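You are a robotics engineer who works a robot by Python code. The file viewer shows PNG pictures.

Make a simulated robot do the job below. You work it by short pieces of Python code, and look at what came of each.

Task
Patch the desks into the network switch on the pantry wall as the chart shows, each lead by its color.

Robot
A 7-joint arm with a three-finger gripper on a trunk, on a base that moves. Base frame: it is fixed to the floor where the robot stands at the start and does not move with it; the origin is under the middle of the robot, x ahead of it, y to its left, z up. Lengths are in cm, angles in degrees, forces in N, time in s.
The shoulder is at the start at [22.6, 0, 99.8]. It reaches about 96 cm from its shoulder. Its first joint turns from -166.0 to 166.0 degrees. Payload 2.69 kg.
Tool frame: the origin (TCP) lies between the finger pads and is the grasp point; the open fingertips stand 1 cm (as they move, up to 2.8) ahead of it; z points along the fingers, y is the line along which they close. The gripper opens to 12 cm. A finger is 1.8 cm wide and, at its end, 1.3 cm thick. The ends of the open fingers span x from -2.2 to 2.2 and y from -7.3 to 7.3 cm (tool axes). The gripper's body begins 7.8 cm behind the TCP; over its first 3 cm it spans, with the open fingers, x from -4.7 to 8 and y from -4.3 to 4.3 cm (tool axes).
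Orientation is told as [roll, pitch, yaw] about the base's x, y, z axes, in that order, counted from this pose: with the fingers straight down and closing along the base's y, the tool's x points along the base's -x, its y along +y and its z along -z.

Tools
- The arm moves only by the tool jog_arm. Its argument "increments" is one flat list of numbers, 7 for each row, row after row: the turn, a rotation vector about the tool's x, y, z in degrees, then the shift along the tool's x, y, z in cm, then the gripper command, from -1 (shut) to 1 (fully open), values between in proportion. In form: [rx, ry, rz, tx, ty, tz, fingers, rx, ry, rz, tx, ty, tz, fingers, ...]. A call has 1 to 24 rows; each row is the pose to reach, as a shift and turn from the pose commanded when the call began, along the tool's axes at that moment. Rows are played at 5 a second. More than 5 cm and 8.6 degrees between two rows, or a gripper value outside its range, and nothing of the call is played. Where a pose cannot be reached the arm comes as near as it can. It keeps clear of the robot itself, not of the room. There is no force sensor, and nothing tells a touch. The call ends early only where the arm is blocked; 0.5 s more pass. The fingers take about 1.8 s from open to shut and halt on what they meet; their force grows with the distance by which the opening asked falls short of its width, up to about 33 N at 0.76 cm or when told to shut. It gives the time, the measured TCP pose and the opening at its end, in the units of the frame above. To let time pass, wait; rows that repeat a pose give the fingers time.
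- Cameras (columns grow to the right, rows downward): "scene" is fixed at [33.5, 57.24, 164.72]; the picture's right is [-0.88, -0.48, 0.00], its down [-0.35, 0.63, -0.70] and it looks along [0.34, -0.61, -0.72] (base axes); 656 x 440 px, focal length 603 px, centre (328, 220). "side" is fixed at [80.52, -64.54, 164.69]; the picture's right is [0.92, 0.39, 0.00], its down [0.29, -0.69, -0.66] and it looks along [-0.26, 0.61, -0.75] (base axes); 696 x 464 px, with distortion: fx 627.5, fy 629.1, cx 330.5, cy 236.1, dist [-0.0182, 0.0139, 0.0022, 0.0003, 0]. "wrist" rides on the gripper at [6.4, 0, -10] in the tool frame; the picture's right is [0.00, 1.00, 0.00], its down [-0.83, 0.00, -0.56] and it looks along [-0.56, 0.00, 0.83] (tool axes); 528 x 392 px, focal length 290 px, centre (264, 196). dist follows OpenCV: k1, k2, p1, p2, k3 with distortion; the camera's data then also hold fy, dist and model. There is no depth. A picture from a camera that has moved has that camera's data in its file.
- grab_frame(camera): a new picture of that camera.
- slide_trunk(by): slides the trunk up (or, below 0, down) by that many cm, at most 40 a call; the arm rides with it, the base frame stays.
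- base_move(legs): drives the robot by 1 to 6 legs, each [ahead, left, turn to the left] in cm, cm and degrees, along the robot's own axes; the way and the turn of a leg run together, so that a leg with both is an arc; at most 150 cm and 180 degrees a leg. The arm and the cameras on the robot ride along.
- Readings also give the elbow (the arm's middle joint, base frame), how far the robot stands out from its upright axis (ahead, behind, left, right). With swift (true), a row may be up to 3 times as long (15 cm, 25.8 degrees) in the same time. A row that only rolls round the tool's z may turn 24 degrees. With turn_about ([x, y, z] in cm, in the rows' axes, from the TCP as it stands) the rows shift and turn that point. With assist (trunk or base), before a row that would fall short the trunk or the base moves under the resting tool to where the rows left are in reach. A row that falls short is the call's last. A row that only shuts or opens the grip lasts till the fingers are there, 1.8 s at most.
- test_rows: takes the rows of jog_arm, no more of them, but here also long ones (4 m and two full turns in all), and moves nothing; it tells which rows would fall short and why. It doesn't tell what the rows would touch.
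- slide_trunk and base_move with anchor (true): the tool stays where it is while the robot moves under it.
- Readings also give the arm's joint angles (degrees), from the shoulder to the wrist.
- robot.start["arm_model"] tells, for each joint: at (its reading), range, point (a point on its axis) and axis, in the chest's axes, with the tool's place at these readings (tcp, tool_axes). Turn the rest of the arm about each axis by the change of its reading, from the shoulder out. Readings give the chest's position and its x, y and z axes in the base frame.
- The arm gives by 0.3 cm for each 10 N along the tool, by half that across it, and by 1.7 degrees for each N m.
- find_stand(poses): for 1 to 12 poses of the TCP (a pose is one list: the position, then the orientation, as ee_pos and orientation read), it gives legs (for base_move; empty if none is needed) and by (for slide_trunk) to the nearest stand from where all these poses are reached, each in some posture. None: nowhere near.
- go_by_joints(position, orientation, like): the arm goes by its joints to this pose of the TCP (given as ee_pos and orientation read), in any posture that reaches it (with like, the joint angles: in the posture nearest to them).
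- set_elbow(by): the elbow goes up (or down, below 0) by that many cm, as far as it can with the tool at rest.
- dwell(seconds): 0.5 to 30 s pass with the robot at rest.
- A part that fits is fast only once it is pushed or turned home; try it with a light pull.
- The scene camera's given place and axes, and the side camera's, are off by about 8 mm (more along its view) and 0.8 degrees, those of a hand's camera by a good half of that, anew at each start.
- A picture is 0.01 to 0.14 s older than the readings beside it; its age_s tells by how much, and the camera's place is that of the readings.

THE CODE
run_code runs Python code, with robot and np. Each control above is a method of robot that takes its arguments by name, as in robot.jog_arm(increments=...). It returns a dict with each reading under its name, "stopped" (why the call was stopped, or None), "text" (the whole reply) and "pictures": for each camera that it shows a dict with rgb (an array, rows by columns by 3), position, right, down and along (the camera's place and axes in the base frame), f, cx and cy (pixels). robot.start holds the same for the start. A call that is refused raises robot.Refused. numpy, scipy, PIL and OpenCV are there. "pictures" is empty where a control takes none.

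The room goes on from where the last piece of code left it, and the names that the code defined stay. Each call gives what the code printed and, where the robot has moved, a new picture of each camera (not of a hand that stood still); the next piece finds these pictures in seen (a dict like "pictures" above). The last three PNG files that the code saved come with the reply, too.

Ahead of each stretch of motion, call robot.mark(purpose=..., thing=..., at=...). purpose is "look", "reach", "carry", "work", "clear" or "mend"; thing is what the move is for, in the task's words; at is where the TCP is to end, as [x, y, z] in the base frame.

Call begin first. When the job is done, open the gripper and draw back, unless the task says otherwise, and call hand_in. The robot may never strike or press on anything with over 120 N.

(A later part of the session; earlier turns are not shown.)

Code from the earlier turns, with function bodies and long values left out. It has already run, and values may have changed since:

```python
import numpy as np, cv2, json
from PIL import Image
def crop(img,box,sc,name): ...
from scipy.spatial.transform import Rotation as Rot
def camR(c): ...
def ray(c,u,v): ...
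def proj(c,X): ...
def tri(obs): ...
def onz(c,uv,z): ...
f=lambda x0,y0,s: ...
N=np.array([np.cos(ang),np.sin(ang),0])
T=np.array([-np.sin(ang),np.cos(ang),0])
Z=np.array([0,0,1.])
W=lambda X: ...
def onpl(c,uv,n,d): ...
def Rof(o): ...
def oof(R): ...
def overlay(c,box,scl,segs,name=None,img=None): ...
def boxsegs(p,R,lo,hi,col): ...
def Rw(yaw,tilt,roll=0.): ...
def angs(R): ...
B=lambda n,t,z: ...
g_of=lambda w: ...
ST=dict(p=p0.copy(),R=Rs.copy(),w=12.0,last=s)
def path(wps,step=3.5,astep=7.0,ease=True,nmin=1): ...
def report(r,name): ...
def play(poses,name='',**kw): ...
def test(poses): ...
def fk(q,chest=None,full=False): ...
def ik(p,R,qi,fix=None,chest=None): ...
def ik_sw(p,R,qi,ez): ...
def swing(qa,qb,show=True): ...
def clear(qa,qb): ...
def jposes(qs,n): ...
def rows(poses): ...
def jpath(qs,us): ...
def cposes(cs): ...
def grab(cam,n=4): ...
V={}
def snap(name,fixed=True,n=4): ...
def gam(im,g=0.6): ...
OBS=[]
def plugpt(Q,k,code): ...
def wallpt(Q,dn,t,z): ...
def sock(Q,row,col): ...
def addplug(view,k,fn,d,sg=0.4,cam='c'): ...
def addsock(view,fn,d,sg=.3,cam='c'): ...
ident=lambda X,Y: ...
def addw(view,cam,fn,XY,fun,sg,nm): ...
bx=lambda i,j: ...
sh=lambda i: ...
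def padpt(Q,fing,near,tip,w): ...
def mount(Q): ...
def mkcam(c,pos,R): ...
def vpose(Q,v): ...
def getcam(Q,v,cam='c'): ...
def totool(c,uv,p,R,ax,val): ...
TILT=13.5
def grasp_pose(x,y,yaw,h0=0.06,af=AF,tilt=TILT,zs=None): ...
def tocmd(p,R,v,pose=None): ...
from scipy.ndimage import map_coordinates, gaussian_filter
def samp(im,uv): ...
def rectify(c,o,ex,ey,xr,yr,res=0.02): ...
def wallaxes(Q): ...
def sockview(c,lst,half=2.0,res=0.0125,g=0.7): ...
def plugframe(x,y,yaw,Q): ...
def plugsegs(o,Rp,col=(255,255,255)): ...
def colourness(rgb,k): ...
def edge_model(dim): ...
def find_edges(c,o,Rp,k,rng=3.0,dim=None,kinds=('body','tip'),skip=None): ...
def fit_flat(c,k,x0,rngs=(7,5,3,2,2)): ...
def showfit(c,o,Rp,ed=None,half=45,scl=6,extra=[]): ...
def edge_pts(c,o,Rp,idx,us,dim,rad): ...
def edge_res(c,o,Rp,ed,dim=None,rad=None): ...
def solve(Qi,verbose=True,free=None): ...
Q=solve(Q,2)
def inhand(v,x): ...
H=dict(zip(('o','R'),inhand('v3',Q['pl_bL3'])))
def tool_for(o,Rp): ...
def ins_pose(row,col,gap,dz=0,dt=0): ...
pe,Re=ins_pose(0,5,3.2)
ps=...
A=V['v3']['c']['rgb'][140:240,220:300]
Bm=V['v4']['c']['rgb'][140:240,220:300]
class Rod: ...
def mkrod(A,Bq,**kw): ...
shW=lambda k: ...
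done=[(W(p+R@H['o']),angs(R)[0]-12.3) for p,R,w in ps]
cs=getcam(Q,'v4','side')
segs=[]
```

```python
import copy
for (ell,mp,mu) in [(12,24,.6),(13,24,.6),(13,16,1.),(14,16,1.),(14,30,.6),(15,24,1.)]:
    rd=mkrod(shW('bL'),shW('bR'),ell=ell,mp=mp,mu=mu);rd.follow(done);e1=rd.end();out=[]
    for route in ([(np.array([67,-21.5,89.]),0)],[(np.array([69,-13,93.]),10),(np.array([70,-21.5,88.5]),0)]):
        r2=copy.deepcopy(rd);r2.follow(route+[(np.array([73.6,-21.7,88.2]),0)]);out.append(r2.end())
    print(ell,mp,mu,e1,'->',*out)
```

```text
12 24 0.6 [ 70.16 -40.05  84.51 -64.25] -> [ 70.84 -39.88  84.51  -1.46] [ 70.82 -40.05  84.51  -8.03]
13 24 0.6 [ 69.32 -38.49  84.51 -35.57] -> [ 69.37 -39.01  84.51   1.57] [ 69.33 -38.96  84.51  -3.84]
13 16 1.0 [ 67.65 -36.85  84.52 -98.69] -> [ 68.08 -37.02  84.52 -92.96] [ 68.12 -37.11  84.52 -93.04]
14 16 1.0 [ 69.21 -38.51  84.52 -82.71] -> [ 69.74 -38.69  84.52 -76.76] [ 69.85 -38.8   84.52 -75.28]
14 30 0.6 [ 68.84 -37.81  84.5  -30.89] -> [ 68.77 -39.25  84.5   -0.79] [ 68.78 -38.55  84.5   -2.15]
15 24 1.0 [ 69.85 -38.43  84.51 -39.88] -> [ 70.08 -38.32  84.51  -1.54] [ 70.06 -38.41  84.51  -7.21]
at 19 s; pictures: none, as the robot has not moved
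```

```python
def sock_edges(c,row,col,res=0.02):
    n_,t_=wallaxes(Q);im=rectify(c,sock(Q,row,col),t_,Z,(-2,2),(-2,2),res).astype(float)
    Y=im@[.3,.6,.1];xs=np.arange(-2,2,res)+res/2;m=len(xs)//2;ox=oz=0.
    def edge(pr,x0,rng,sign):
        g=np.gradient(gaussian_filter(pr,1.5))*sign;w=np.abs(xs-x0)<rng;g=np.where(w,np.maximum(g,0),0);i=np.argmax(g)
        ww=(g>.5*g[i])&(np.abs(xs-xs[i])<.25);return (xs*(g-.5*g[i]))[ww].sum()/((g-.5*g[i])[ww].sum()+1e-9)
    # coarse: darkest hole-sized window against its frame
    k=cv2.blur(Y,(55,38));k2=cv2.blur(Y,(100,90));sc_=(k-k2)[m-30:m+30,m-30:m+30];iz,ix=np.unravel_index(np.argmin(sc_),sc_.shape);ox,oz=xs[m-30+ix],xs[m-30+iz]
    sg=1 if row==0 else -1
    for _ in range(2):
        ph=Y[np.abs(xs-oz)<.25].mean(0);pv=Y[:,np.abs(xs-ox)<.4].mean(1)
        h=[edge(ph,ox-.62,.25,-1),edge(ph,ox+.62,.25,1),edge(pv,oz-.44,.25,-1),edge(pv,oz+.44,.25,1)]
        ox,oz=(h[0]+h[1])/2,(h[2]+h[3])/2
    ph=Y[np.abs(xs-oz)<.6].mean(0);pv=Y[:,np.abs(xs-ox)<.6].mean(1)
    fr=[edge(ph,ox-1.15,.25,sg),edge(ph,ox+1.15,.25,-sg),edge(pv,oz-1.08,.28,sg),edge(pv,oz+1.08,.28,-sg)]
    return np.array(h),np.array(fr)
def sock_report(v,lst):
    c=getcam(Q,v)
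    for rc in lst:
        h,fr=sock_edges(c,*rc);print(v,rc,'hole c',np.round([(h[0]+h[1])/2,(h[2]+h[3])/2],3),'size',np.round([h[1]-h[0],h[3]-h[2]],2),'frame c',np.round([(fr[0]+fr[1])/2,(fr[2]+fr[3])/2],3),'size',np.round([fr[1]-fr[0],fr[3]-fr[2]],2))
pe,Re=ins_pose(0,5,3.2)
robot.mark(purpose="carry",thing="blue lead",at=[float(v) for v in ins_pose(0,5,0)[0]])
ps=path([(B(64.5,-19.5,92.5),(15,TILT,0),0),(pe,angs(Re),0)],step=2.2)
print(len(ps));play(ps,'pre s5');d=snap('v5');Q['d_v5']=np.zeros(6)
sock_report('v1',[(0,c_) for c_ in(2,3,4,5,6)]+[(1,c_) for c_ in(2,3,4,5,6)])
sock_report('v4',[(0,5),(0,6),(1,3),(1,4),(1,6)]);sock_report('v5',[(0,5),(0,3)])
crop(gam(d['c']['rgb'],.75),(190,130,340,310),7,'b.png')
crop(d['side']['rgb'],(280,190,520,450),4,'a.png')
```

```text
7
6 pre s5 t 20.6 stopped None | ntz [ 67.21 -21.58  91.01] err [-0.2   0.17  0.01] ang [13.09 13.6   0.39] aerr [ 0.42 -0.03  0.08] w 1.54
   joints [-48.1, 104.1, 77.3, 113.4, -94.5, -93.8, -79.7] elbow [ 52.49  12.63 108.97] trunk [-57.5, 3.8] []
v5 settled [ 67.36 -21.84  91.09] err [-0.05 -0.09  0.09] aerr [0.31 0.04 0.27]
v1 (0, 2) hole c [0.01 0.02] size [1.25 0.82] frame c [-0.02  0.03] size [2.32 2.12]
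v1 (0, 3) hole c [0.01 0.01] size [1.25 0.82] frame c [-0.02  0.03] size [2.31 2.1 ]
v1 (0, 4) hole c [0.   0.01] size [1.24 0.81] frame c [-0.01  0.02] size [2.29 2.1 ]
v1 (0, 5) hole c [0.   0.01] size [1.25 0.81] frame c [-0.    0.03] size [2.3 2.1]
v1 (0, 6) hole c [0.01 0.  ] size [1.24 0.8 ] frame c [0.02 0.03] size [2.31 2.11]
v1 (1, 2) hole c [-0.01  0.02] size [1.25 0.87] frame c [-0.04  0.01] size [2.21 2.02]
v1 (1, 3) hole c [-0.01  0.01] size [1.24 0.84] frame c [-0.03  0.01] size [2.21 1.96]
v1 (1, 4) hole c [-0.    0.01] size [1.24 0.83] frame c [-0.02  0.02] size [2.22 2.03]
v1 (1, 5) hole c [ 0.01 -0.  ] size [1.25 0.86] frame c [-0.   -0.01] size [2.21 2.03]
v1 (1, 6) hole c [ 0.03 -0.01] size [1.24 0.87] frame c [ 0.04 -0.03] size [2.24 2.02]
v4 (0, 5) hole c [-0.06  0.2 ] size [1.27 0.86] frame c [-0.05  0.21] size [2.22 2.1 ]
v4 (0, 6) hole c [-0.    0.21] size [1.25 0.86] frame c [0.02 0.22] size [2.23 2.09]
v4 (1, 3) hole c [-0.11  0.13] size [1.28 0.88] frame c [-0.14  0.12] size [2.2  2.01]
v4 (1, 4) hole c [-0.69  0.55] size [1.46 0.99] frame c [-0.69  0.31] size [2.33 2.12]
v4 (1, 6) hole c [0. 0.] size [0. 0.] frame c [0. 0.] size [0. 0.]
v5 (0, 5) hole c [-0.13  0.23] size [1.29 0.9 ] frame c [-0.16  0.26] size [2.22 2.06]
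v5 (0, 3) hole c [-0.21  0.23] size [1.29 0.89] frame c [-0.25  0.23] size [2.25 2.07]
at 21 s; pictures: scene, wrist, side, b.png, a.png
```

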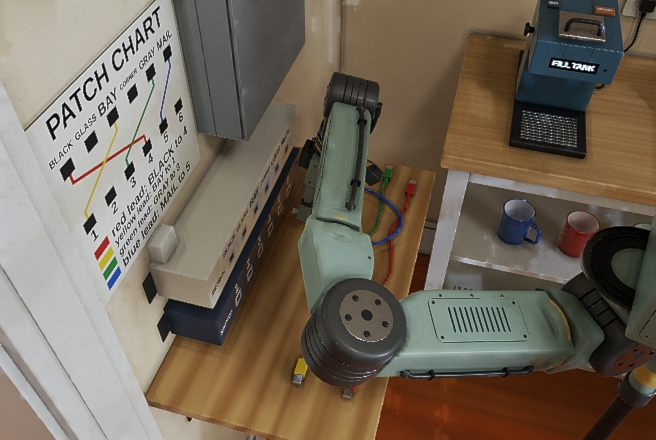

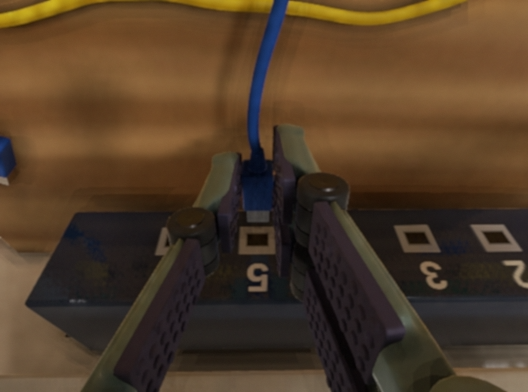

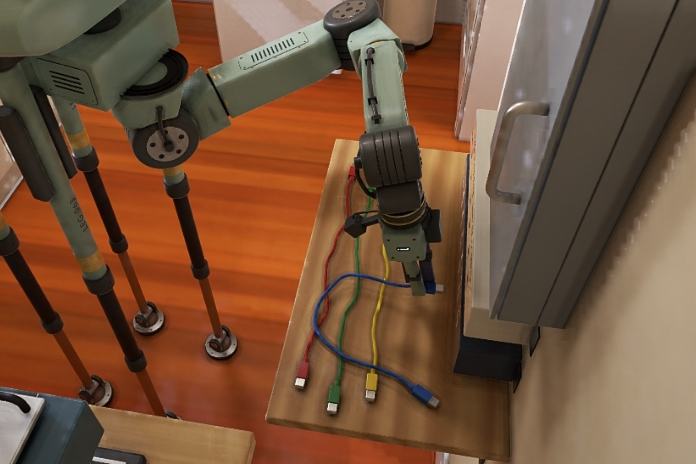

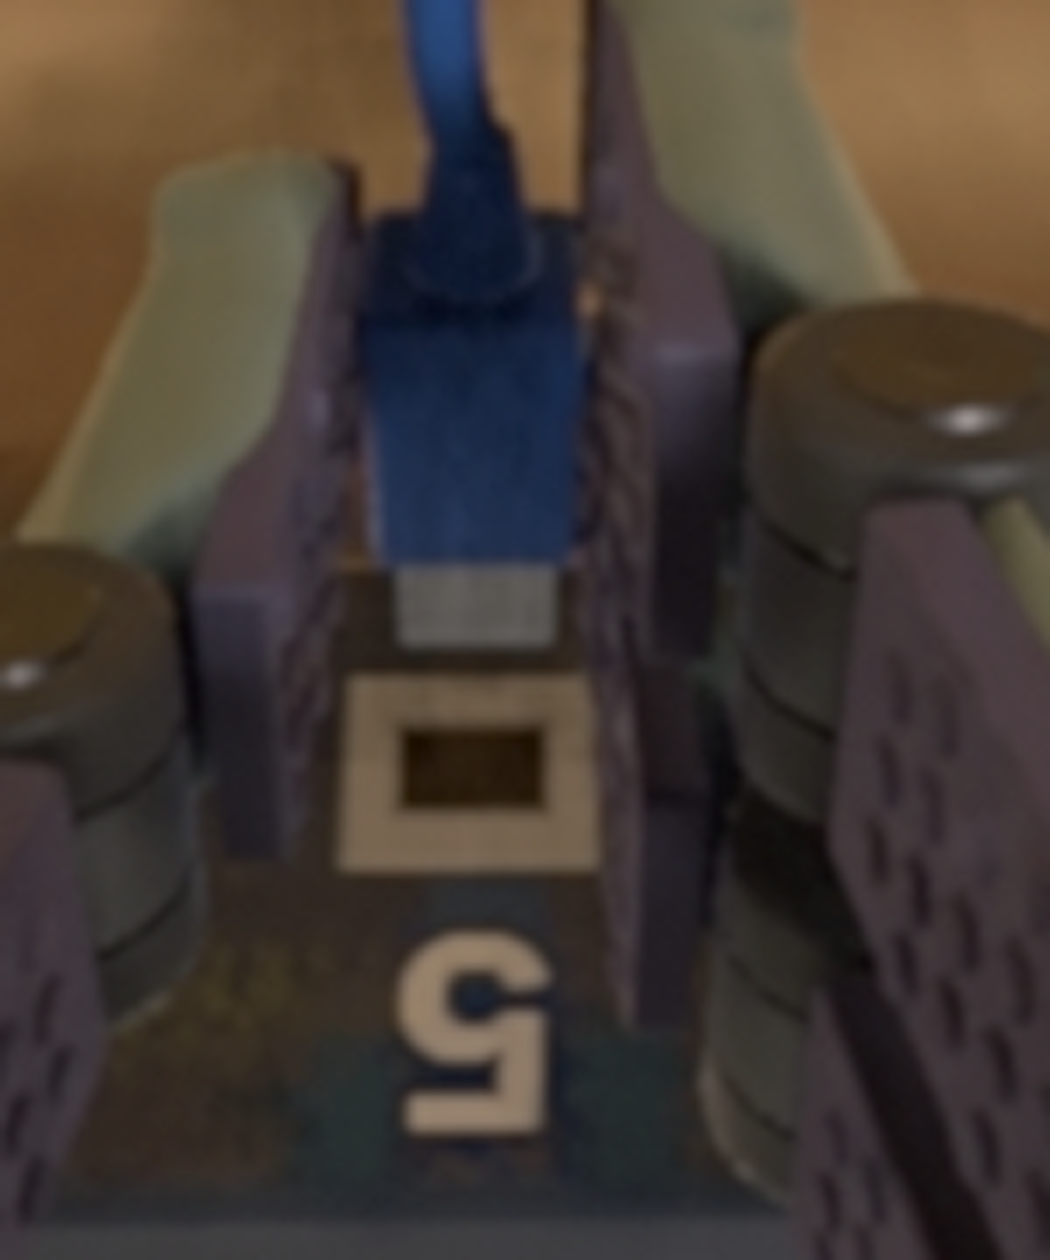

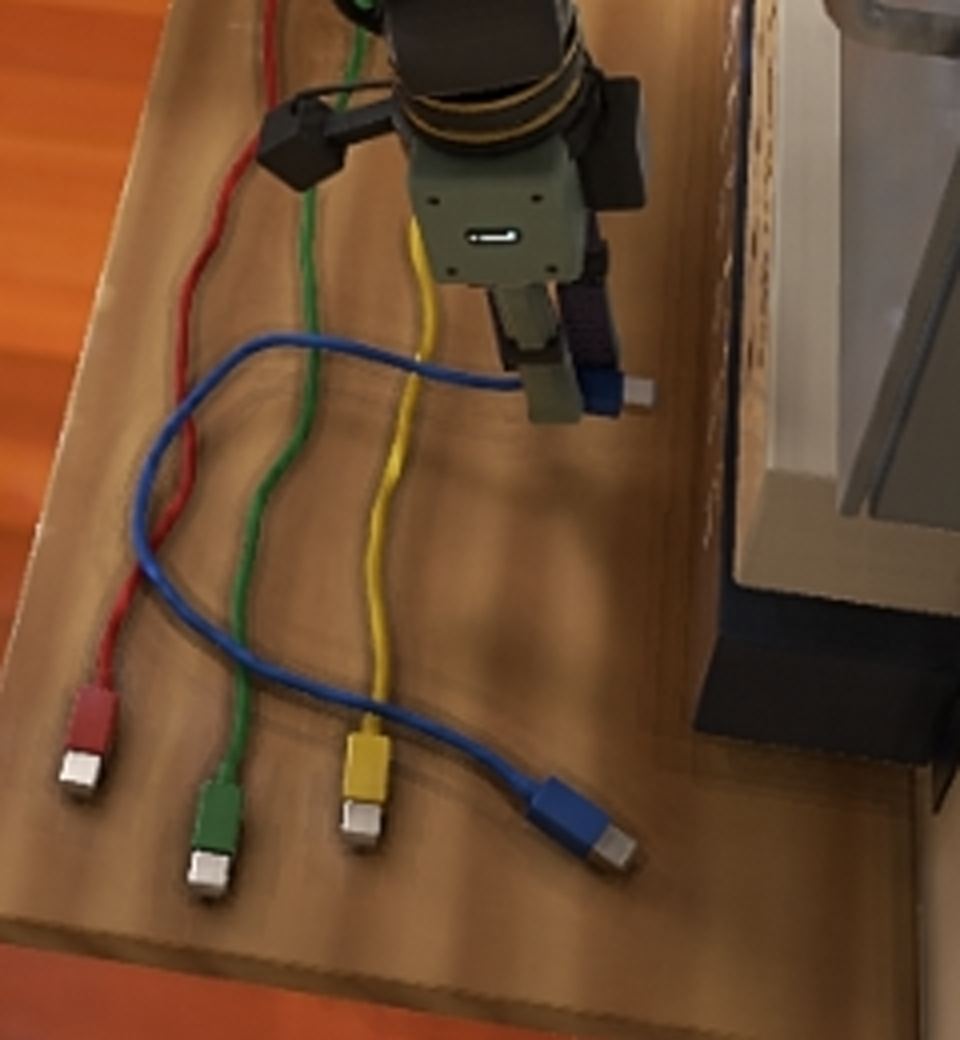

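```python
def add_sockets(v,lst,sg=.3,holeonly=()):
    c=getcam(Q,v);n_,t_=wallaxes(Q)
    for rc in lst:
        h,fr=sock_edges(c,*rc);ch=np.array([h[0]+h[1],h[2]+h[3]])/2;cf=np.array([fr[0]+fr[1],fr[2]+fr[3]])/2
        good=abs(h[1]-h[0]-1.27)<.12 and abs(h[3]-h[2]-.87)<.13
        if not good: print('skip',v,rc,h);continue
        cc=ch if (rc in holeonly or np.abs(ch-cf).max()>.07) else (ch+cf)/2
        uv=proj(c,sock(Q,*rc)+t_*cc[0]+Z*cc[1])[0]
        OBS[:]=[o for o in OBS if not(o[0]==v and o[1]=='c' and o[5]=='s%d%d'%rc)]
        OBS.append((v,'c',(lambda Q,rc=rc:sock(Q,*rc)),tuple(uv),sg,'s%d%d'%rc))
add_sockets('v1',[(0,c_) for c_ in(2,3,4,5,6)]+[(1,c_) for c_ in(2,3,4,5,6)],.2)
add_sockets('v4',[(0,5),(0,6),(1,3)],.25);add_sockets('v5',[(0,5),(0,3),(0,2)],.25,holeonly=[(0,5)])
addsock('v4',ident,{(1,6):(49.5,360),(1,4):(220.5,369.5)},1.0)
Q=solve(Q)
H.update(zip(('o','R'),inhand('v3',Q['pl_bL3'])))
def relsock(v,row,col,Hh=None):
    Hh=H if Hh is None else Hh
    p,R=vpose(Q,v);o=p+R@Hh['o'];Rp=R@Hh['R'];n_,t_=wallaxes(Q);tip=o+Rp[:,0]*Q['dim'][3];e=tip-sock(Q,row,col)
    an=Rot.from_matrix(Rp).as_euler('ZYX',degrees=True)-[Q['wall'][0],0,0]
    return np.array([e@n_,e@t_,e[2]]),an
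print(H['o'],'tip rel socket',*relsock('v5',0,5))
c=getcam(Q,'v5');p,R=vpose(Q,'v5')
def socksegs(row,col):
    n_,t_=wallaxes(Q);sq=np.array([[-1,-1],[1,-1],[1,1],[-1,1],[-1,-1]]);S=sock(Q,row,col)
    return [([S+t_*a*.635+Z*b*.44 for a,b in sq],(255,255,0)),([S+t_*a*1.11+Z*b*1.02 for a,b in sq],(255,255,0))]
Image.fromarray(showfit(c,p+R@H['o'],R@H['R'],None,half=65,scl=8,extra=socksegs(0,5))).save('a.png')
cs=getcam(Q,'v5','side');overlay(cs,(400,240,490,360),9,plugsegs(p+R@H['o'],R@H['R'])+socksegs(0,5)+socksegs(0,6)+socksegs(0,4),'b.png',gam(cs['rgb']))
```

```text
he [ 0.06  0.22  0.49 -0.48  0.62  0.27] +- [0.05 0.04 0.1  0.11 0.15 0.15]
scene [-0.09 -0.6   0.22  0.46  0.48 -0.22] +- [0.4  0.35 0.41 0.23 0.26 0.19]
side [-0.   -0.32  0.57  0.1   0.04 -0.22] +- [0.46 0.29 0.46 0.21 0.3  0.18]
wall [12.85 73.64 -2.33  5.02 88.24 98.  ] +- [0.17 0.1  0.19 0.02 0.13 0.12]
dpan [-0.   -0.02] +- [0.03 0.02]
zs [83.97] +- [0.13]
dim [2.5  1.5  1.2  1.17 1.25 0.81] +- [0.02 0.01 0.03 0.02 0.02 0.03]
box [  5.04 -34.75  85.95  92.2   95.57 101.95] +- [0.22 0.22 0.15 0.16 0.14 0.13]
shelf [-25.03  14.9  -44.65] +- [0.16 0.25 0.31]
pad [0.88 1.29 0.99 2.78 4.71] +- [0.02 0.02 0.07 0.08 0.06]
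gap [0.09] +- [0.03]
k1 [0.] +- [1.]
d_v0 [ 0.02 -0.02  0.07 -0.06 -0.04 -0.  ] +- [0.09 0.09 0.1  0.13 0.13 0.12]
d_v1 [-0.01  0.06  0.03 -0.06 -0.03 -0.12] +- [0.07 0.07 0.06 0.1  0.13 0.13]
d_v2 [ 0.08 -0.01 -0.06 -0.02  0.11  0.13] +- [0.08 0.07 0.07 0.13 0.15 0.14]
d_v3 [-0.03 -0.05  0.03  0.07 -0.01  0.01] +- [0.08 0.07 0.06 0.14 0.12 0.12]
rad [0.06 0.04] +- [0.03 0.02]
d_v4 [-0.14  0.05 -0.07  0.05 -0.03  0.  ] +- [0.08 0.07 0.07 0.12 0.15 0.14]
d_v5 [-0.09  0.08 -0.11 -0.03  0.02 -0.01] +- [0.08 0.07 0.08 0.12 0.15 0.13]
rms 7.296976355247109
  out v4 c s16 [-98.43  -4.55]
  out v4 c s14 [-81.31  -3.68]
[-2.43  0.02  3.47] tip rel socket [-2.2   0.08 -0.05] [ 0.27 -0.02  0.23]
at 21 s; pictures: a.png, b.png
```

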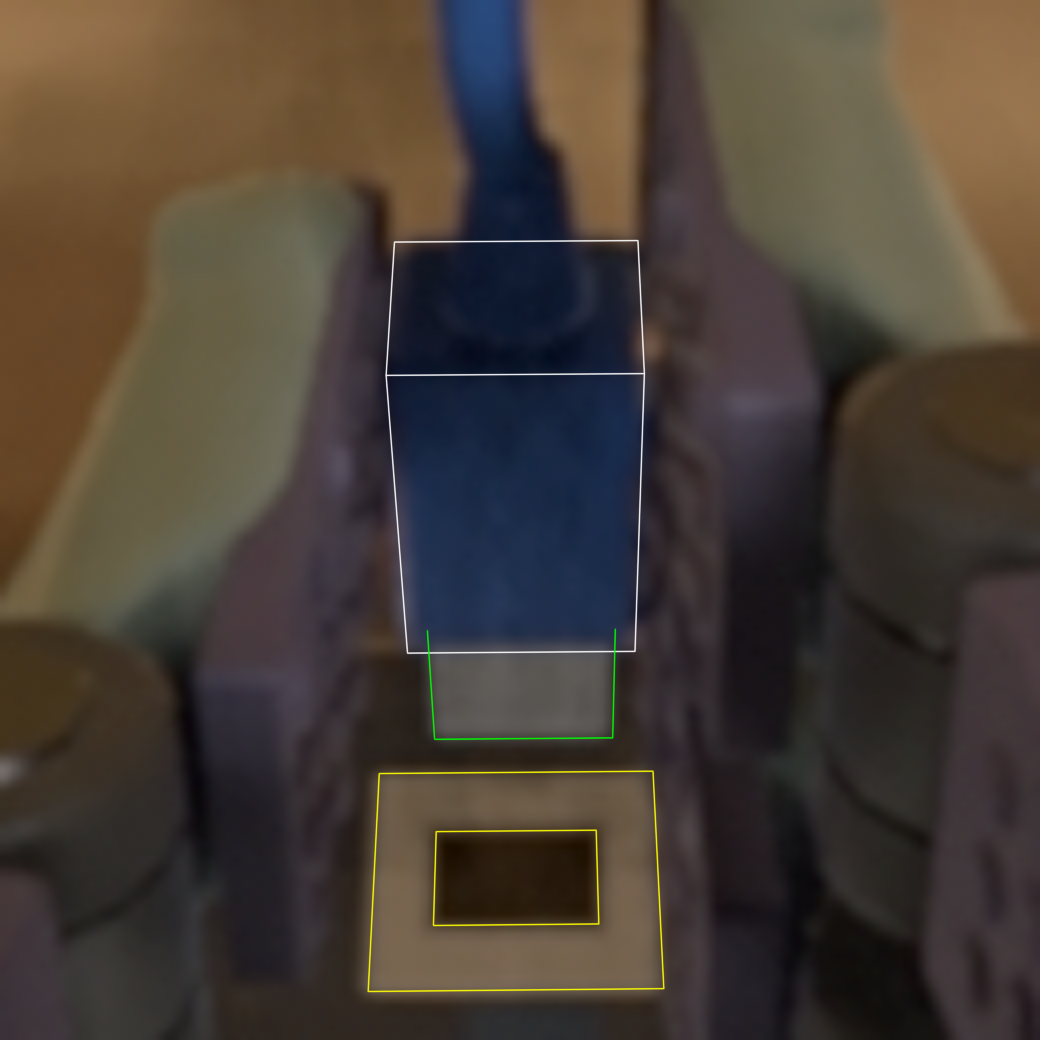

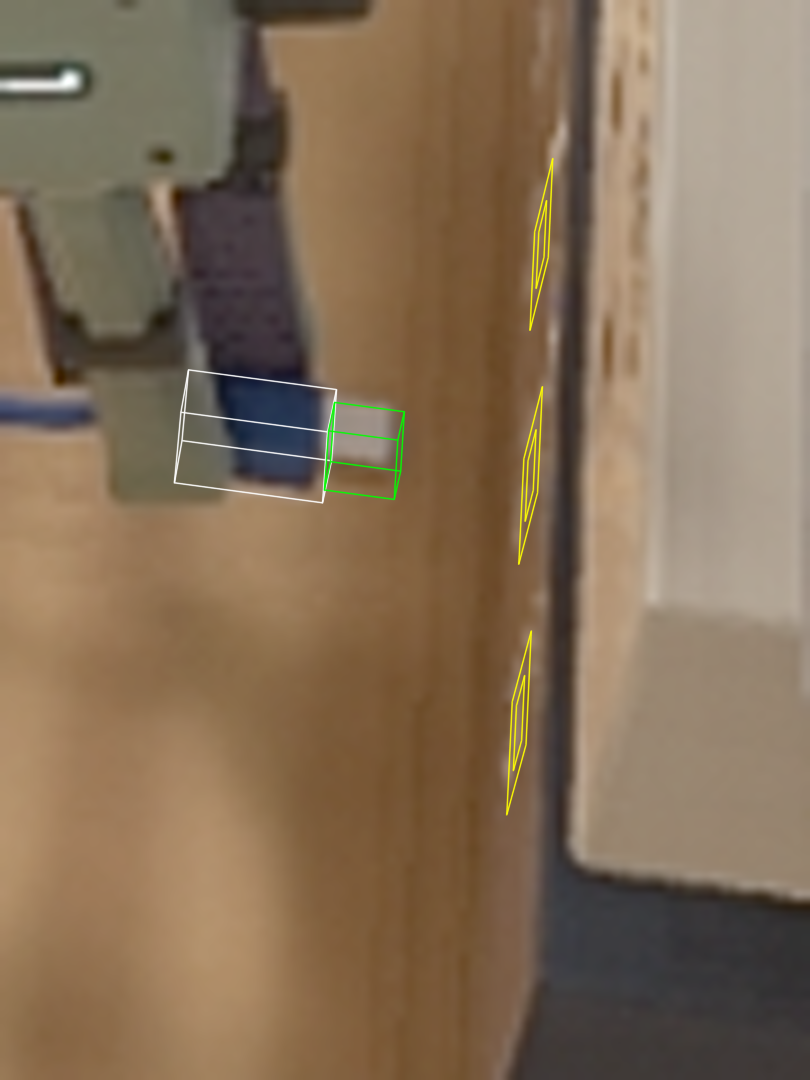

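```python
OBS[:]=[o for o in OBS if not(o[0]=='v4' and o[5] in('s16','s14'))]
addsock('v4',ident,{(1,5):(49.5,360)},1.0)
def heldpt(Q,v,vg,k,loc):
    p,R=vpose(Q,vg);o,Rp=plugframe(*Q['pl_'+k],Q);X=R.T@(o+Rp@np.array(loc(Q['dim']))-p);p,R=vpose(Q,v);return p+R@X
g=f(400,240,9)
for XY,loc in [((393,408),lambda d:(d[3],d[4]/2,d[5]/2)),((388,461),lambda d:(d[3],-d[4]/2,d[5]/2)),((311,487),lambda d:(0,-d[1]/2,-d[2]/2))]:
    OBS.append(('v5','side',(lambda Q,loc=loc:heldpt(Q,'v5','v3','bL3',loc)),g(*XY),.5,'held'))
Q=solve(Q);H.update(zip(('o','R'),inhand('v3',Q['pl_bL3'])))
e,an=relsock('v5',0,5);print(H['o'],e,an)
n_,t_=wallaxes(Q)
robot.mark(purpose="carry",thing="blue lead",at=[float(v) for v in ins_pose(0,5,0)[0]])
dv=n_*(-0.35-e[0])-t_*e[1]-Z*e[2]
pb=ST['p'].copy();Rb=ST['R'].copy()
play([(pb+dv*.55-t_*e[1]*.45-Z*e[2]*.45,Rb,0),(pb+dv*.9,Rb,0),(pb+dv,Rb,0)],'near s5');d=snap('v6');Q['d_v6']=np.zeros(6)
crop(gam(d['c']['rgb'],.7),(215,180,305,290),11,'b.png')
crop(gam(d['side']['rgb']),(400,240,490,360),9,'a.png')
```

```text
he [ 0.09  0.23  0.45 -0.42  0.57  0.32] +- [0.05 0.04 0.11 0.1  0.15 0.15]
scene [-0.12 -0.69  0.12  0.42  0.42 -0.18] +- [0.4  0.35 0.41 0.23 0.26 0.19]
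side [ 0.2  -0.25  0.74  0.01  0.13 -0.22] +- [0.45 0.29 0.45 0.21 0.29 0.18]
wall [12.93 73.63 -2.49  5.02 88.35 98.08] +- [0.17 0.1  0.19 0.02 0.13 0.11]
dpan [-0.   -0.02] +- [0.03 0.02]
zs [84.06] +- [0.13]
dim [2.49 1.49 1.19 1.17 1.24 0.81] +- [0.02 0.01 0.03 0.02 0.02 0.03]
box [  4.85 -34.9   86.02  92.28  95.66 102.03] +- [0.21 0.22 0.15 0.16 0.13 0.13]
shelf [-24.95  14.75 -44.79] +- [0.16 0.25 0.31]
pad [0.88 1.29 0.97 2.76 4.73] +- [0.02 0.02 0.08 0.08 0.06]
gap [0.1] +- [0.03]
k1 [0.] +- [1.]
d_v0 [ 0.04 -0.02  0.08 -0.03 -0.07  0.  ] +- [0.09 0.09 0.11 0.12 0.14 0.12]
d_v1 [ 0.04  0.05  0.03 -0.04 -0.08 -0.07] +- [0.07 0.06 0.06 0.1  0.14 0.12]
d_v2 [ 0.09 -0.05 -0.08 -0.03  0.13  0.14] +- [0.08 0.08 0.06 0.13 0.16 0.14]
d_v3 [-0.02 -0.08  0.01  0.04  0.06  0.02] +- [0.08 0.07 0.06 0.13 0.12 0.12]
rad [0.06 0.04] +- [0.03 0.02]
d_v4 [-0.06  0.05 -0.04 -0.02  0.01  0.01] +- [0.07 0.07 0.06 0.11 0.14 0.14]
d_v5 [-0.1   0.06 -0.02 -0.11 -0.   -0.09] +- [0.08 0.07 0.06 0.13 0.15 0.15]
rms 0.4761515560584196
  out v0 c shelf [-0.81  4.03]
[-2.37  0.02  3.35] [-2.32  0.08  0.03] [ 0.04 -0.04  0.08]
7 near s5 t 21.5 stopped None | ntz [ 69.09 -21.74  91.01] err [-0.3   0.08  0.04] ang [13.07 13.5   0.29] aerr [ 0.39 -0.13 -0.02] w 1.54
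   joints [-47.0, 103.6, 78.0, 110.0, -93.5, -93.8, -77.2] elbow [ 52.62  12.22 108.95] trunk [-57.5, 3.8] []
v6 settled [ 69.24 -21.82  91.04] err [-0.15 -0.    0.07] aerr [0.36 0.   0.2 ]
at 21 s; pictures: scene, wrist, side, b.png, a.png
```

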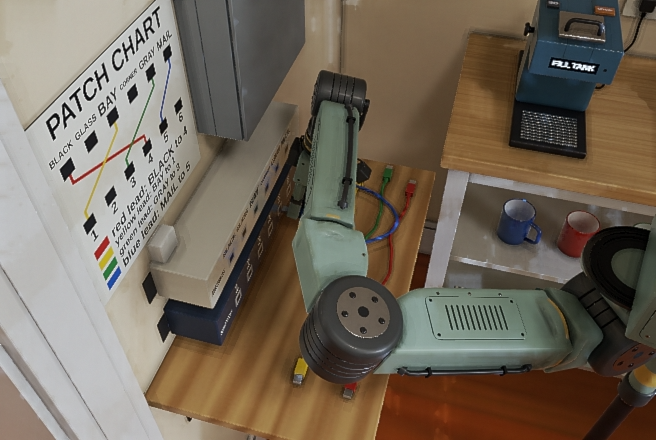

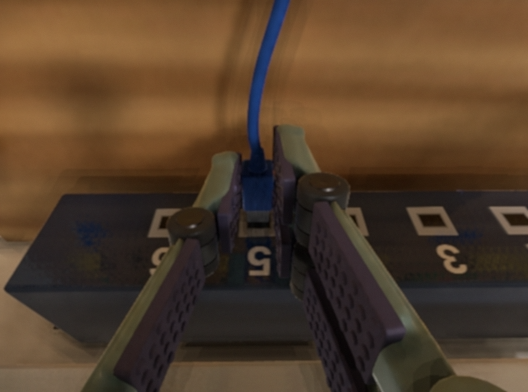

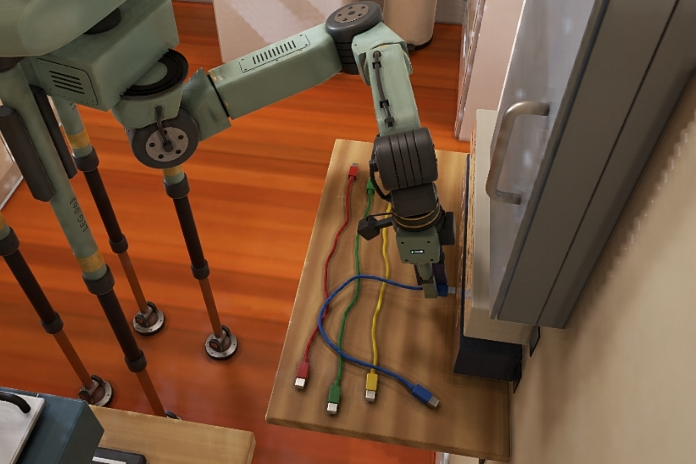

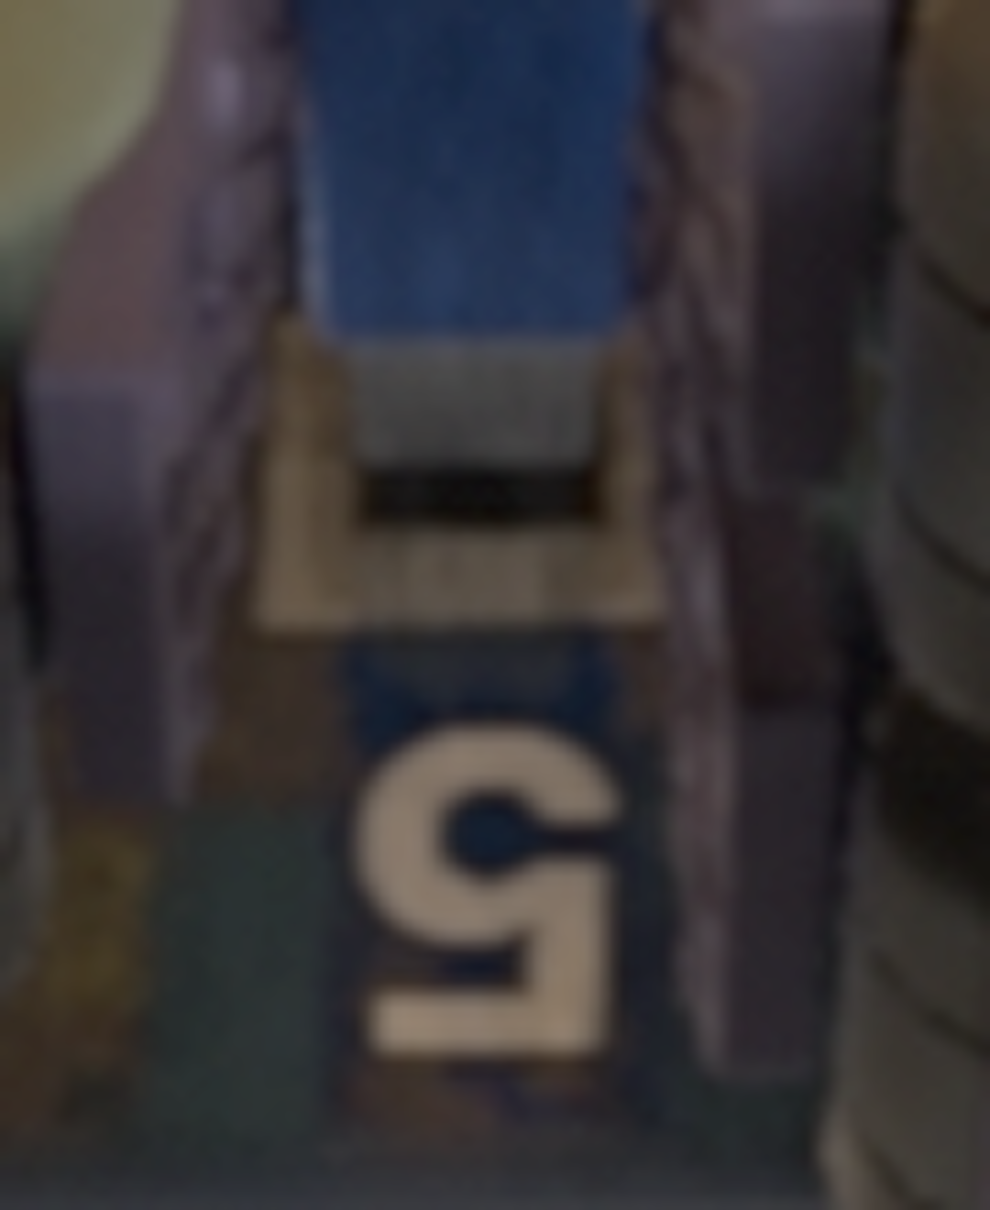

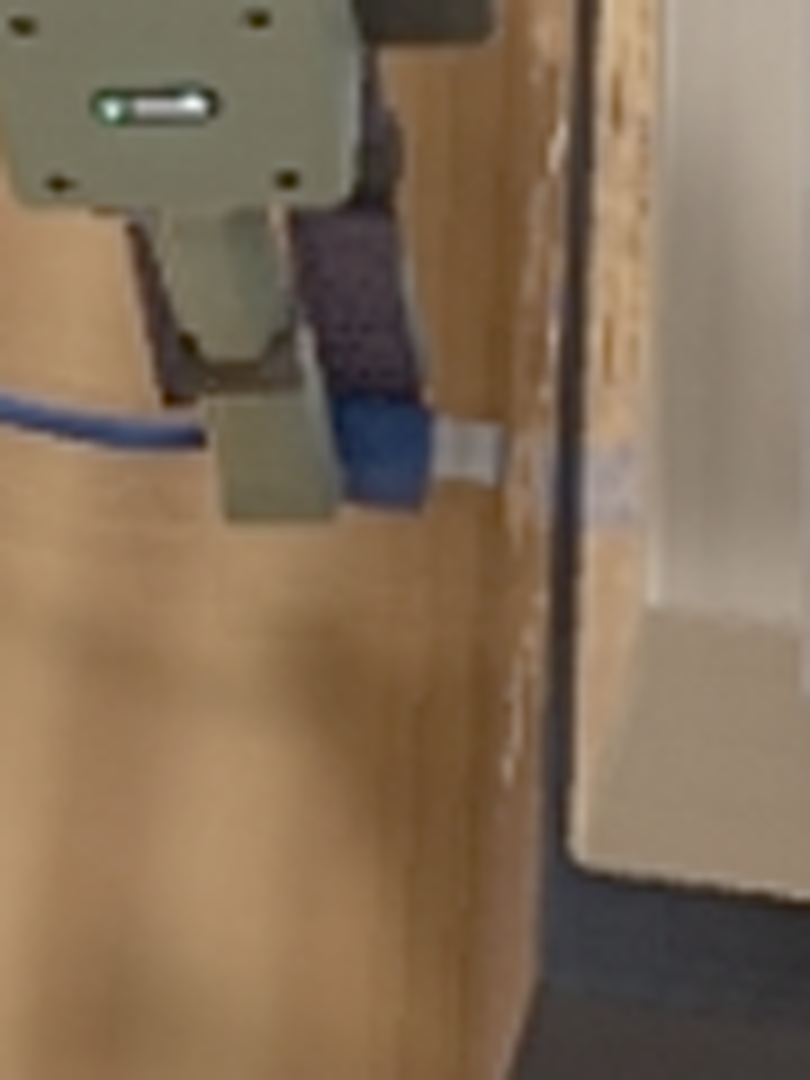

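```python
pb=ST['p'].copy();Rb=ST['R'].copy()
robot.mark(purpose="work",thing="blue lead",at=[float(v) for v in pb+n_*1.55])
play([(pb+n_*x+t_*.015,Rb,0) for x in(.4,.8,1.2,1.55,1.75)],'insert s5');d=snap('v7');Q['d_v7']=np.zeros(6)
def pair(a,b,box=(205,140,315,290),scl=6,name='b.png'):
    x0,y0_,x1,y1=box;Image.fromarray(cv2.resize(gam(np.hstack([V[k]['c']['rgb'][y0_:y1,x0:x1] for k in(a,b)]),.65),None,fx=scl,fy=scl,interpolation=cv2.INTER_CUBIC)).save(name)
pair('v6','v7')
crop(gam(d['side']['rgb']),(400,240,490,360),9,'a.png')
for v in('v6','v7'): sock_report(v,[(0,3)])
```

```text
8 insert s5 t 22.7 stopped None | ntz [ 70.76 -21.63  91.04] err [-0.38  0.15  0.07] ang [13.01 13.2   0.49] aerr [ 0.34 -0.43  0.18] w 1.54
   joints [-46.1, 103.9, 78.9, 106.6, -93.6, -93.4, -74.7] elbow [ 53.09  11.62 108.75] trunk [-57.5, 3.8] []
v7 settled [ 70.69 -21.82  91.06] err [-0.44 -0.04  0.09] aerr [ 0.23 -0.51  0.22]
v6 (0, 3) hole c [0.04 0.07] size [1.3  0.91] frame c [-0.01  0.08] size [2.25 2.1 ]
v7 (0, 3) hole c [ 0.07 -0.08] size [1.32 0.89] frame c [ 0.02 -0.06] size [2.26 2.09]
at 23 s; pictures: scene, wrist, side, b.png, a.png
```

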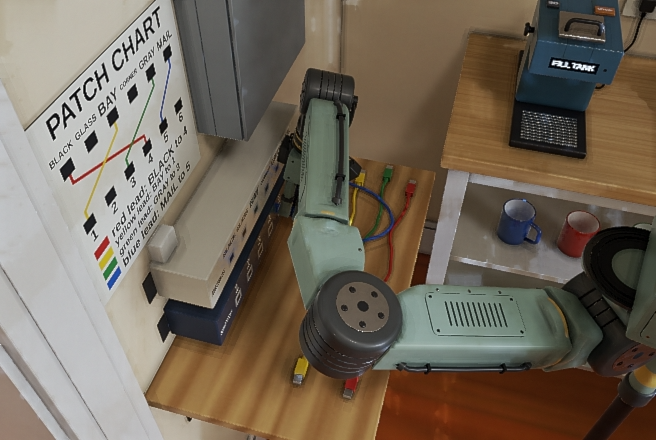

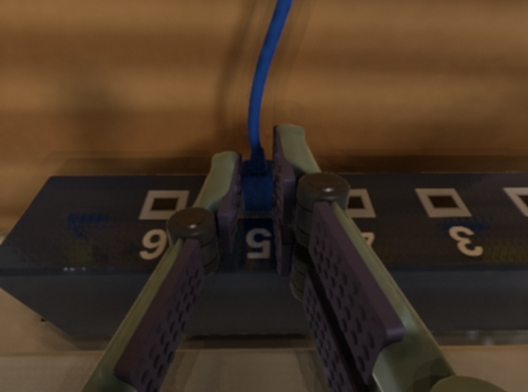

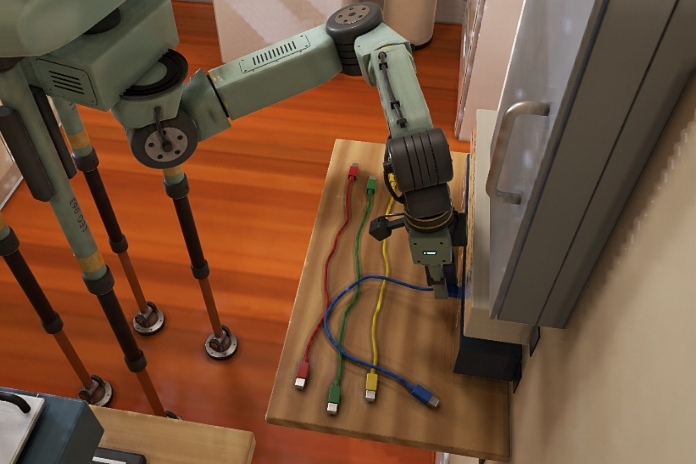

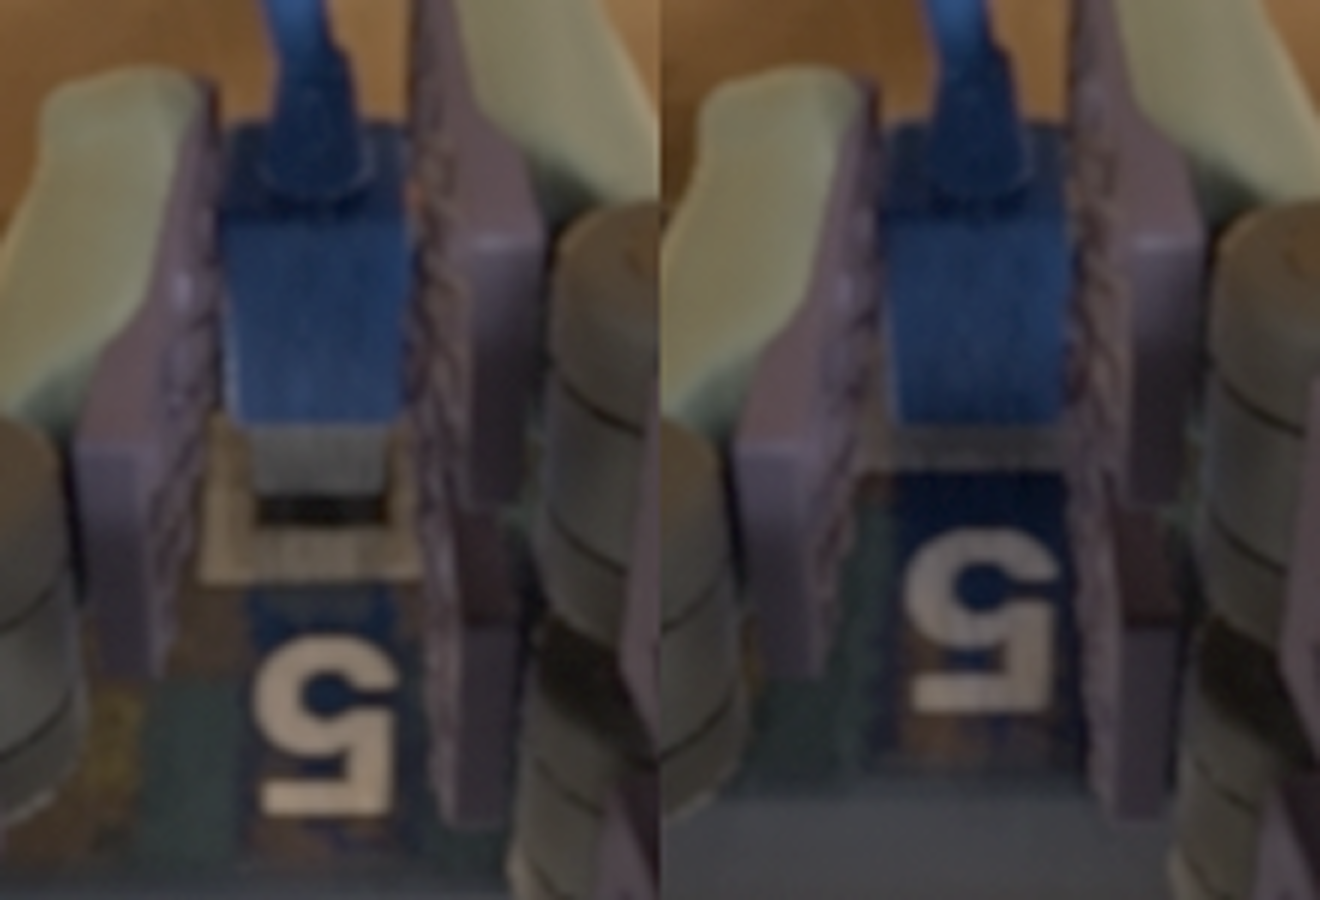

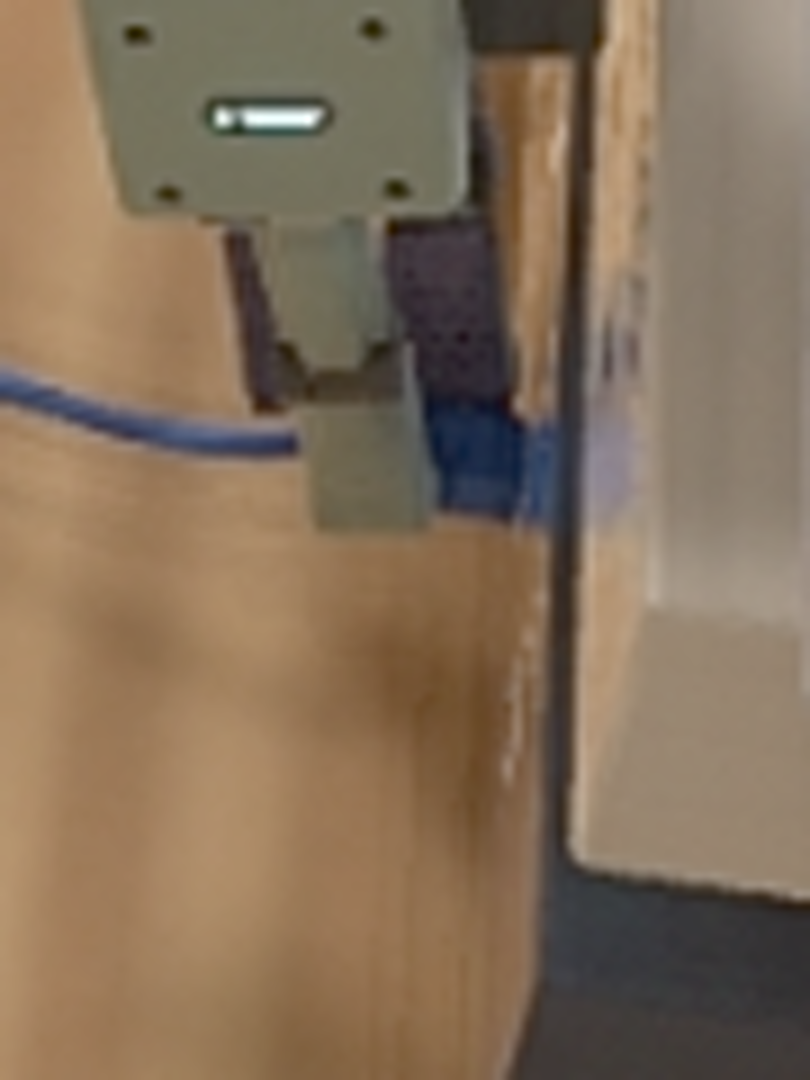

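```python
def vprof(v,u0=250,u1=267,v0=200,v1=232):
    im=V[v]['c']['rgb'][v0:v1,u0:u1].astype(float).mean(1);ys=np.arange(v0,v1)+.5
    from scipy.interpolate import CubicSpline
    yy=np.arange(v0+1,v1-1,.02);Y=CubicSpline(ys,im)(yy,1);g=np.linalg.norm(Y,axis=1)
    from scipy.signal import find_peaks
    pk,_=find_peaks(g,height=g.max()*.25,distance=100);return [(round(yy[i],2),round(g[i],1)) for i in pk]
def shiftof(a,b,box):
    x0,y0_,x1,y1=box;A=V[a]['c']['rgb'].astype(np.float32).mean(2);Bm=V[b]['c']['rgb'].astype(np.float32).mean(2)
    t=A[y0_:y1,x0:x1];r=cv2.matchTemplate(Bm[y0_-10:y1+10,x0-10:x1+10],t,cv2.TM_CCOEFF_NORMED);j,i=np.unravel_index(r.argmax(),r.shape)
    if not(0<j<20 and 0<i<20): return None
    sub=lambda a,b,c:.5*(a-c)/(a-2*b+c)
    return np.array([i-10+sub(*r[j,i-1:i+2]),j-10+sub(*r[j-1:j+2,i])])
play([(pb+n_*x+t_*.015,Rb,0) for x in(1.95,)],'press s5');d=snap('v8',False)
play([(pb+n_*x+t_*.015,Rb,0) for x in(1.55,1.25)],'pull s5');d=snap('v9')
for v in('v7','v8','v9'): print(v,vprof(v),shiftof('v7',v,(244,225,274,262)),shiftof('v7',v,(248,165,270,205)))
pair('v8','v9')
```

```text
9 press s5 t 23.2 stopped None | ntz [ 70.79 -21.63  91.05] err [-0.55  0.15  0.08] ang [13.01 13.1   0.49] aerr [ 0.34 -0.53  0.18] w 1.54
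   joints [-46.0, 103.8, 79.0, 106.4, -93.7, -93.4, -74.5] elbow [ 52.97  11.48 109.06] trunk [-57.5, 3.8] []
v8 settled [ 70.75 -21.79  91.09] err [-0.58 -0.02  0.12] aerr [ 0.34 -0.66  0.25]
10 pull s5 t 23.9 stopped None | ntz [ 70.75 -21.62  91.  ] err [0.11 0.17 0.03] ang [13.07 13.9   0.29] aerr [ 0.4   0.27 -0.02] w 1.54
   joints [-46.4, 103.8, 78.7, 107.4, -93.0, -93.2, -75.2] elbow [ 52.92  11.83 109.17] trunk [-57.5, 3.8] []
v9 settled [ 70.75 -21.76  91.03] err [0.11 0.03 0.06] aerr [0.42 0.2  0.09]
v7 [(np.float64(218.2), np.float64(15.6)), (np.float64(228.72), np.float64(30.2))] [-0.01 -0.01] [ 0.   -0.01]
v8 [(np.float64(218.22), np.float64(15.6)), (np.float64(228.28), np.float64(27.8))] [-0.02 -0.45] [-0.04 -0.04]
v9 [(np.float64(218.26), np.float64(15.5)), (np.float64(228.68), np.float64(30.1))] [-0.14  0.06] [-0.02 -0.12]
at 24 s; pictures: scene, wrist, side, b.png
```

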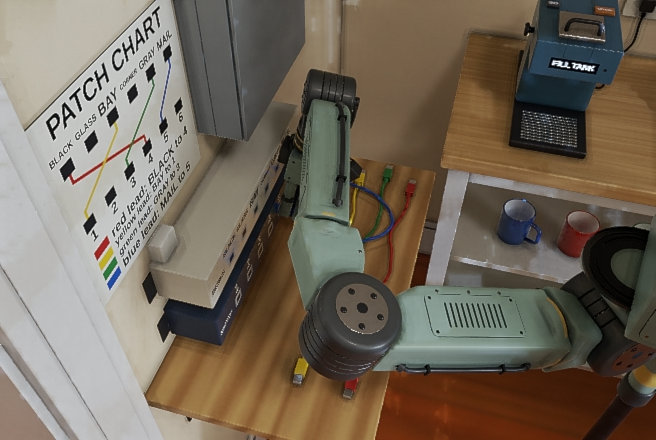

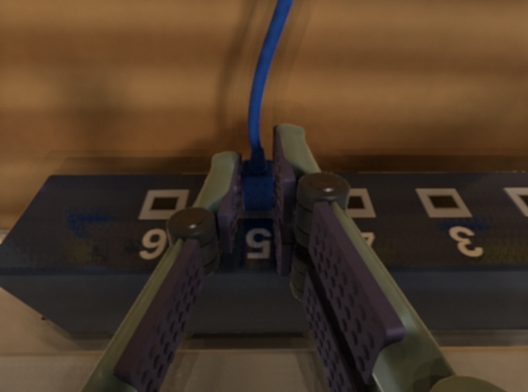

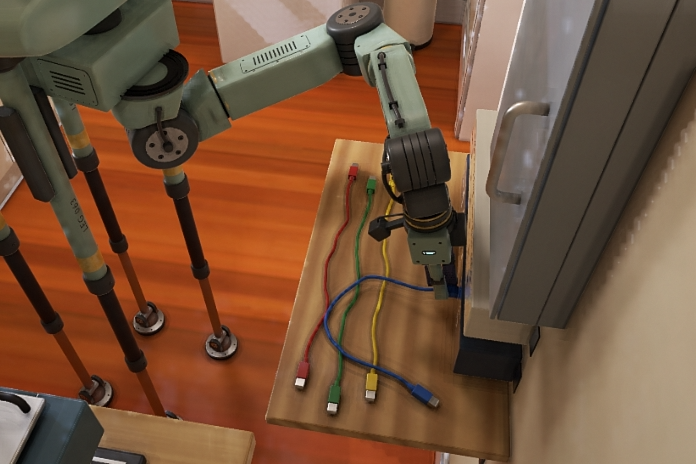

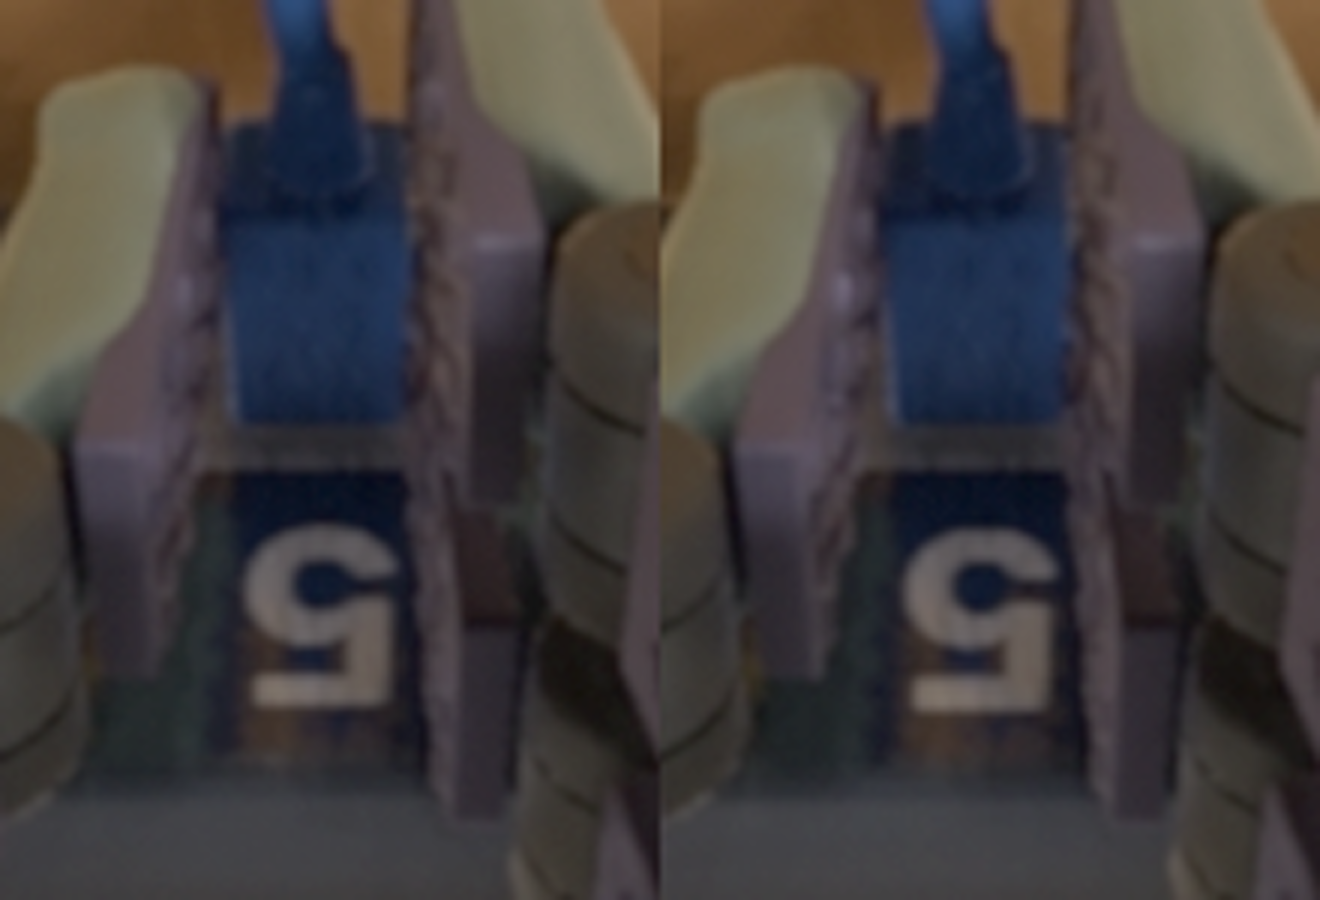

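```python
play([(pb+n_*1.25+t_*.015,Rb,1.42),(pb+n_*1.05+t_*.015,Rb,1.42),(pb+n_*.9+t_*.015,Rb,1.42)],'light pull s5');d=snap('v10')
for v in('v9','v10'): print(v,vprof(v),shiftof('v7',v,(244,225,274,262)),shiftof('v7',v,(248,165,270,205)))
pair('v9','v10')
```

```text
11 light pull s5 t 25.0 stopped None | ntz [ 70.28 -21.63  90.93] err [-0.01  0.16 -0.04] ang [12.68 13.8  -0.1 ] aerr [-0.    0.17 -0.41] w 1.54
   joints [-46.8, 103.5, 78.3, 108.3, -93.2, -93.2, -75.3] elbow [ 53.07  12.17 108.89] trunk [-57.5, 3.8] []
v10 settled [ 70.26 -21.75  90.94] err [-0.02  0.03 -0.03] aerr [-0.14  0.11  0.03]
v9 [(np.float64(218.26), np.float64(15.5)), (np.float64(228.68), np.float64(30.1))] [-0.14  0.06] [-0.02 -0.12]
v10 [(np.float64(216.78), np.float64(9.4)), (np.float64(221.86), np.float64(5.7)), (np.float64(224.34), np.float64(19.0))] [0.02 5.89] [-0.69  7.45]
at 25 s; pictures: scene, wrist, side, b.png
```

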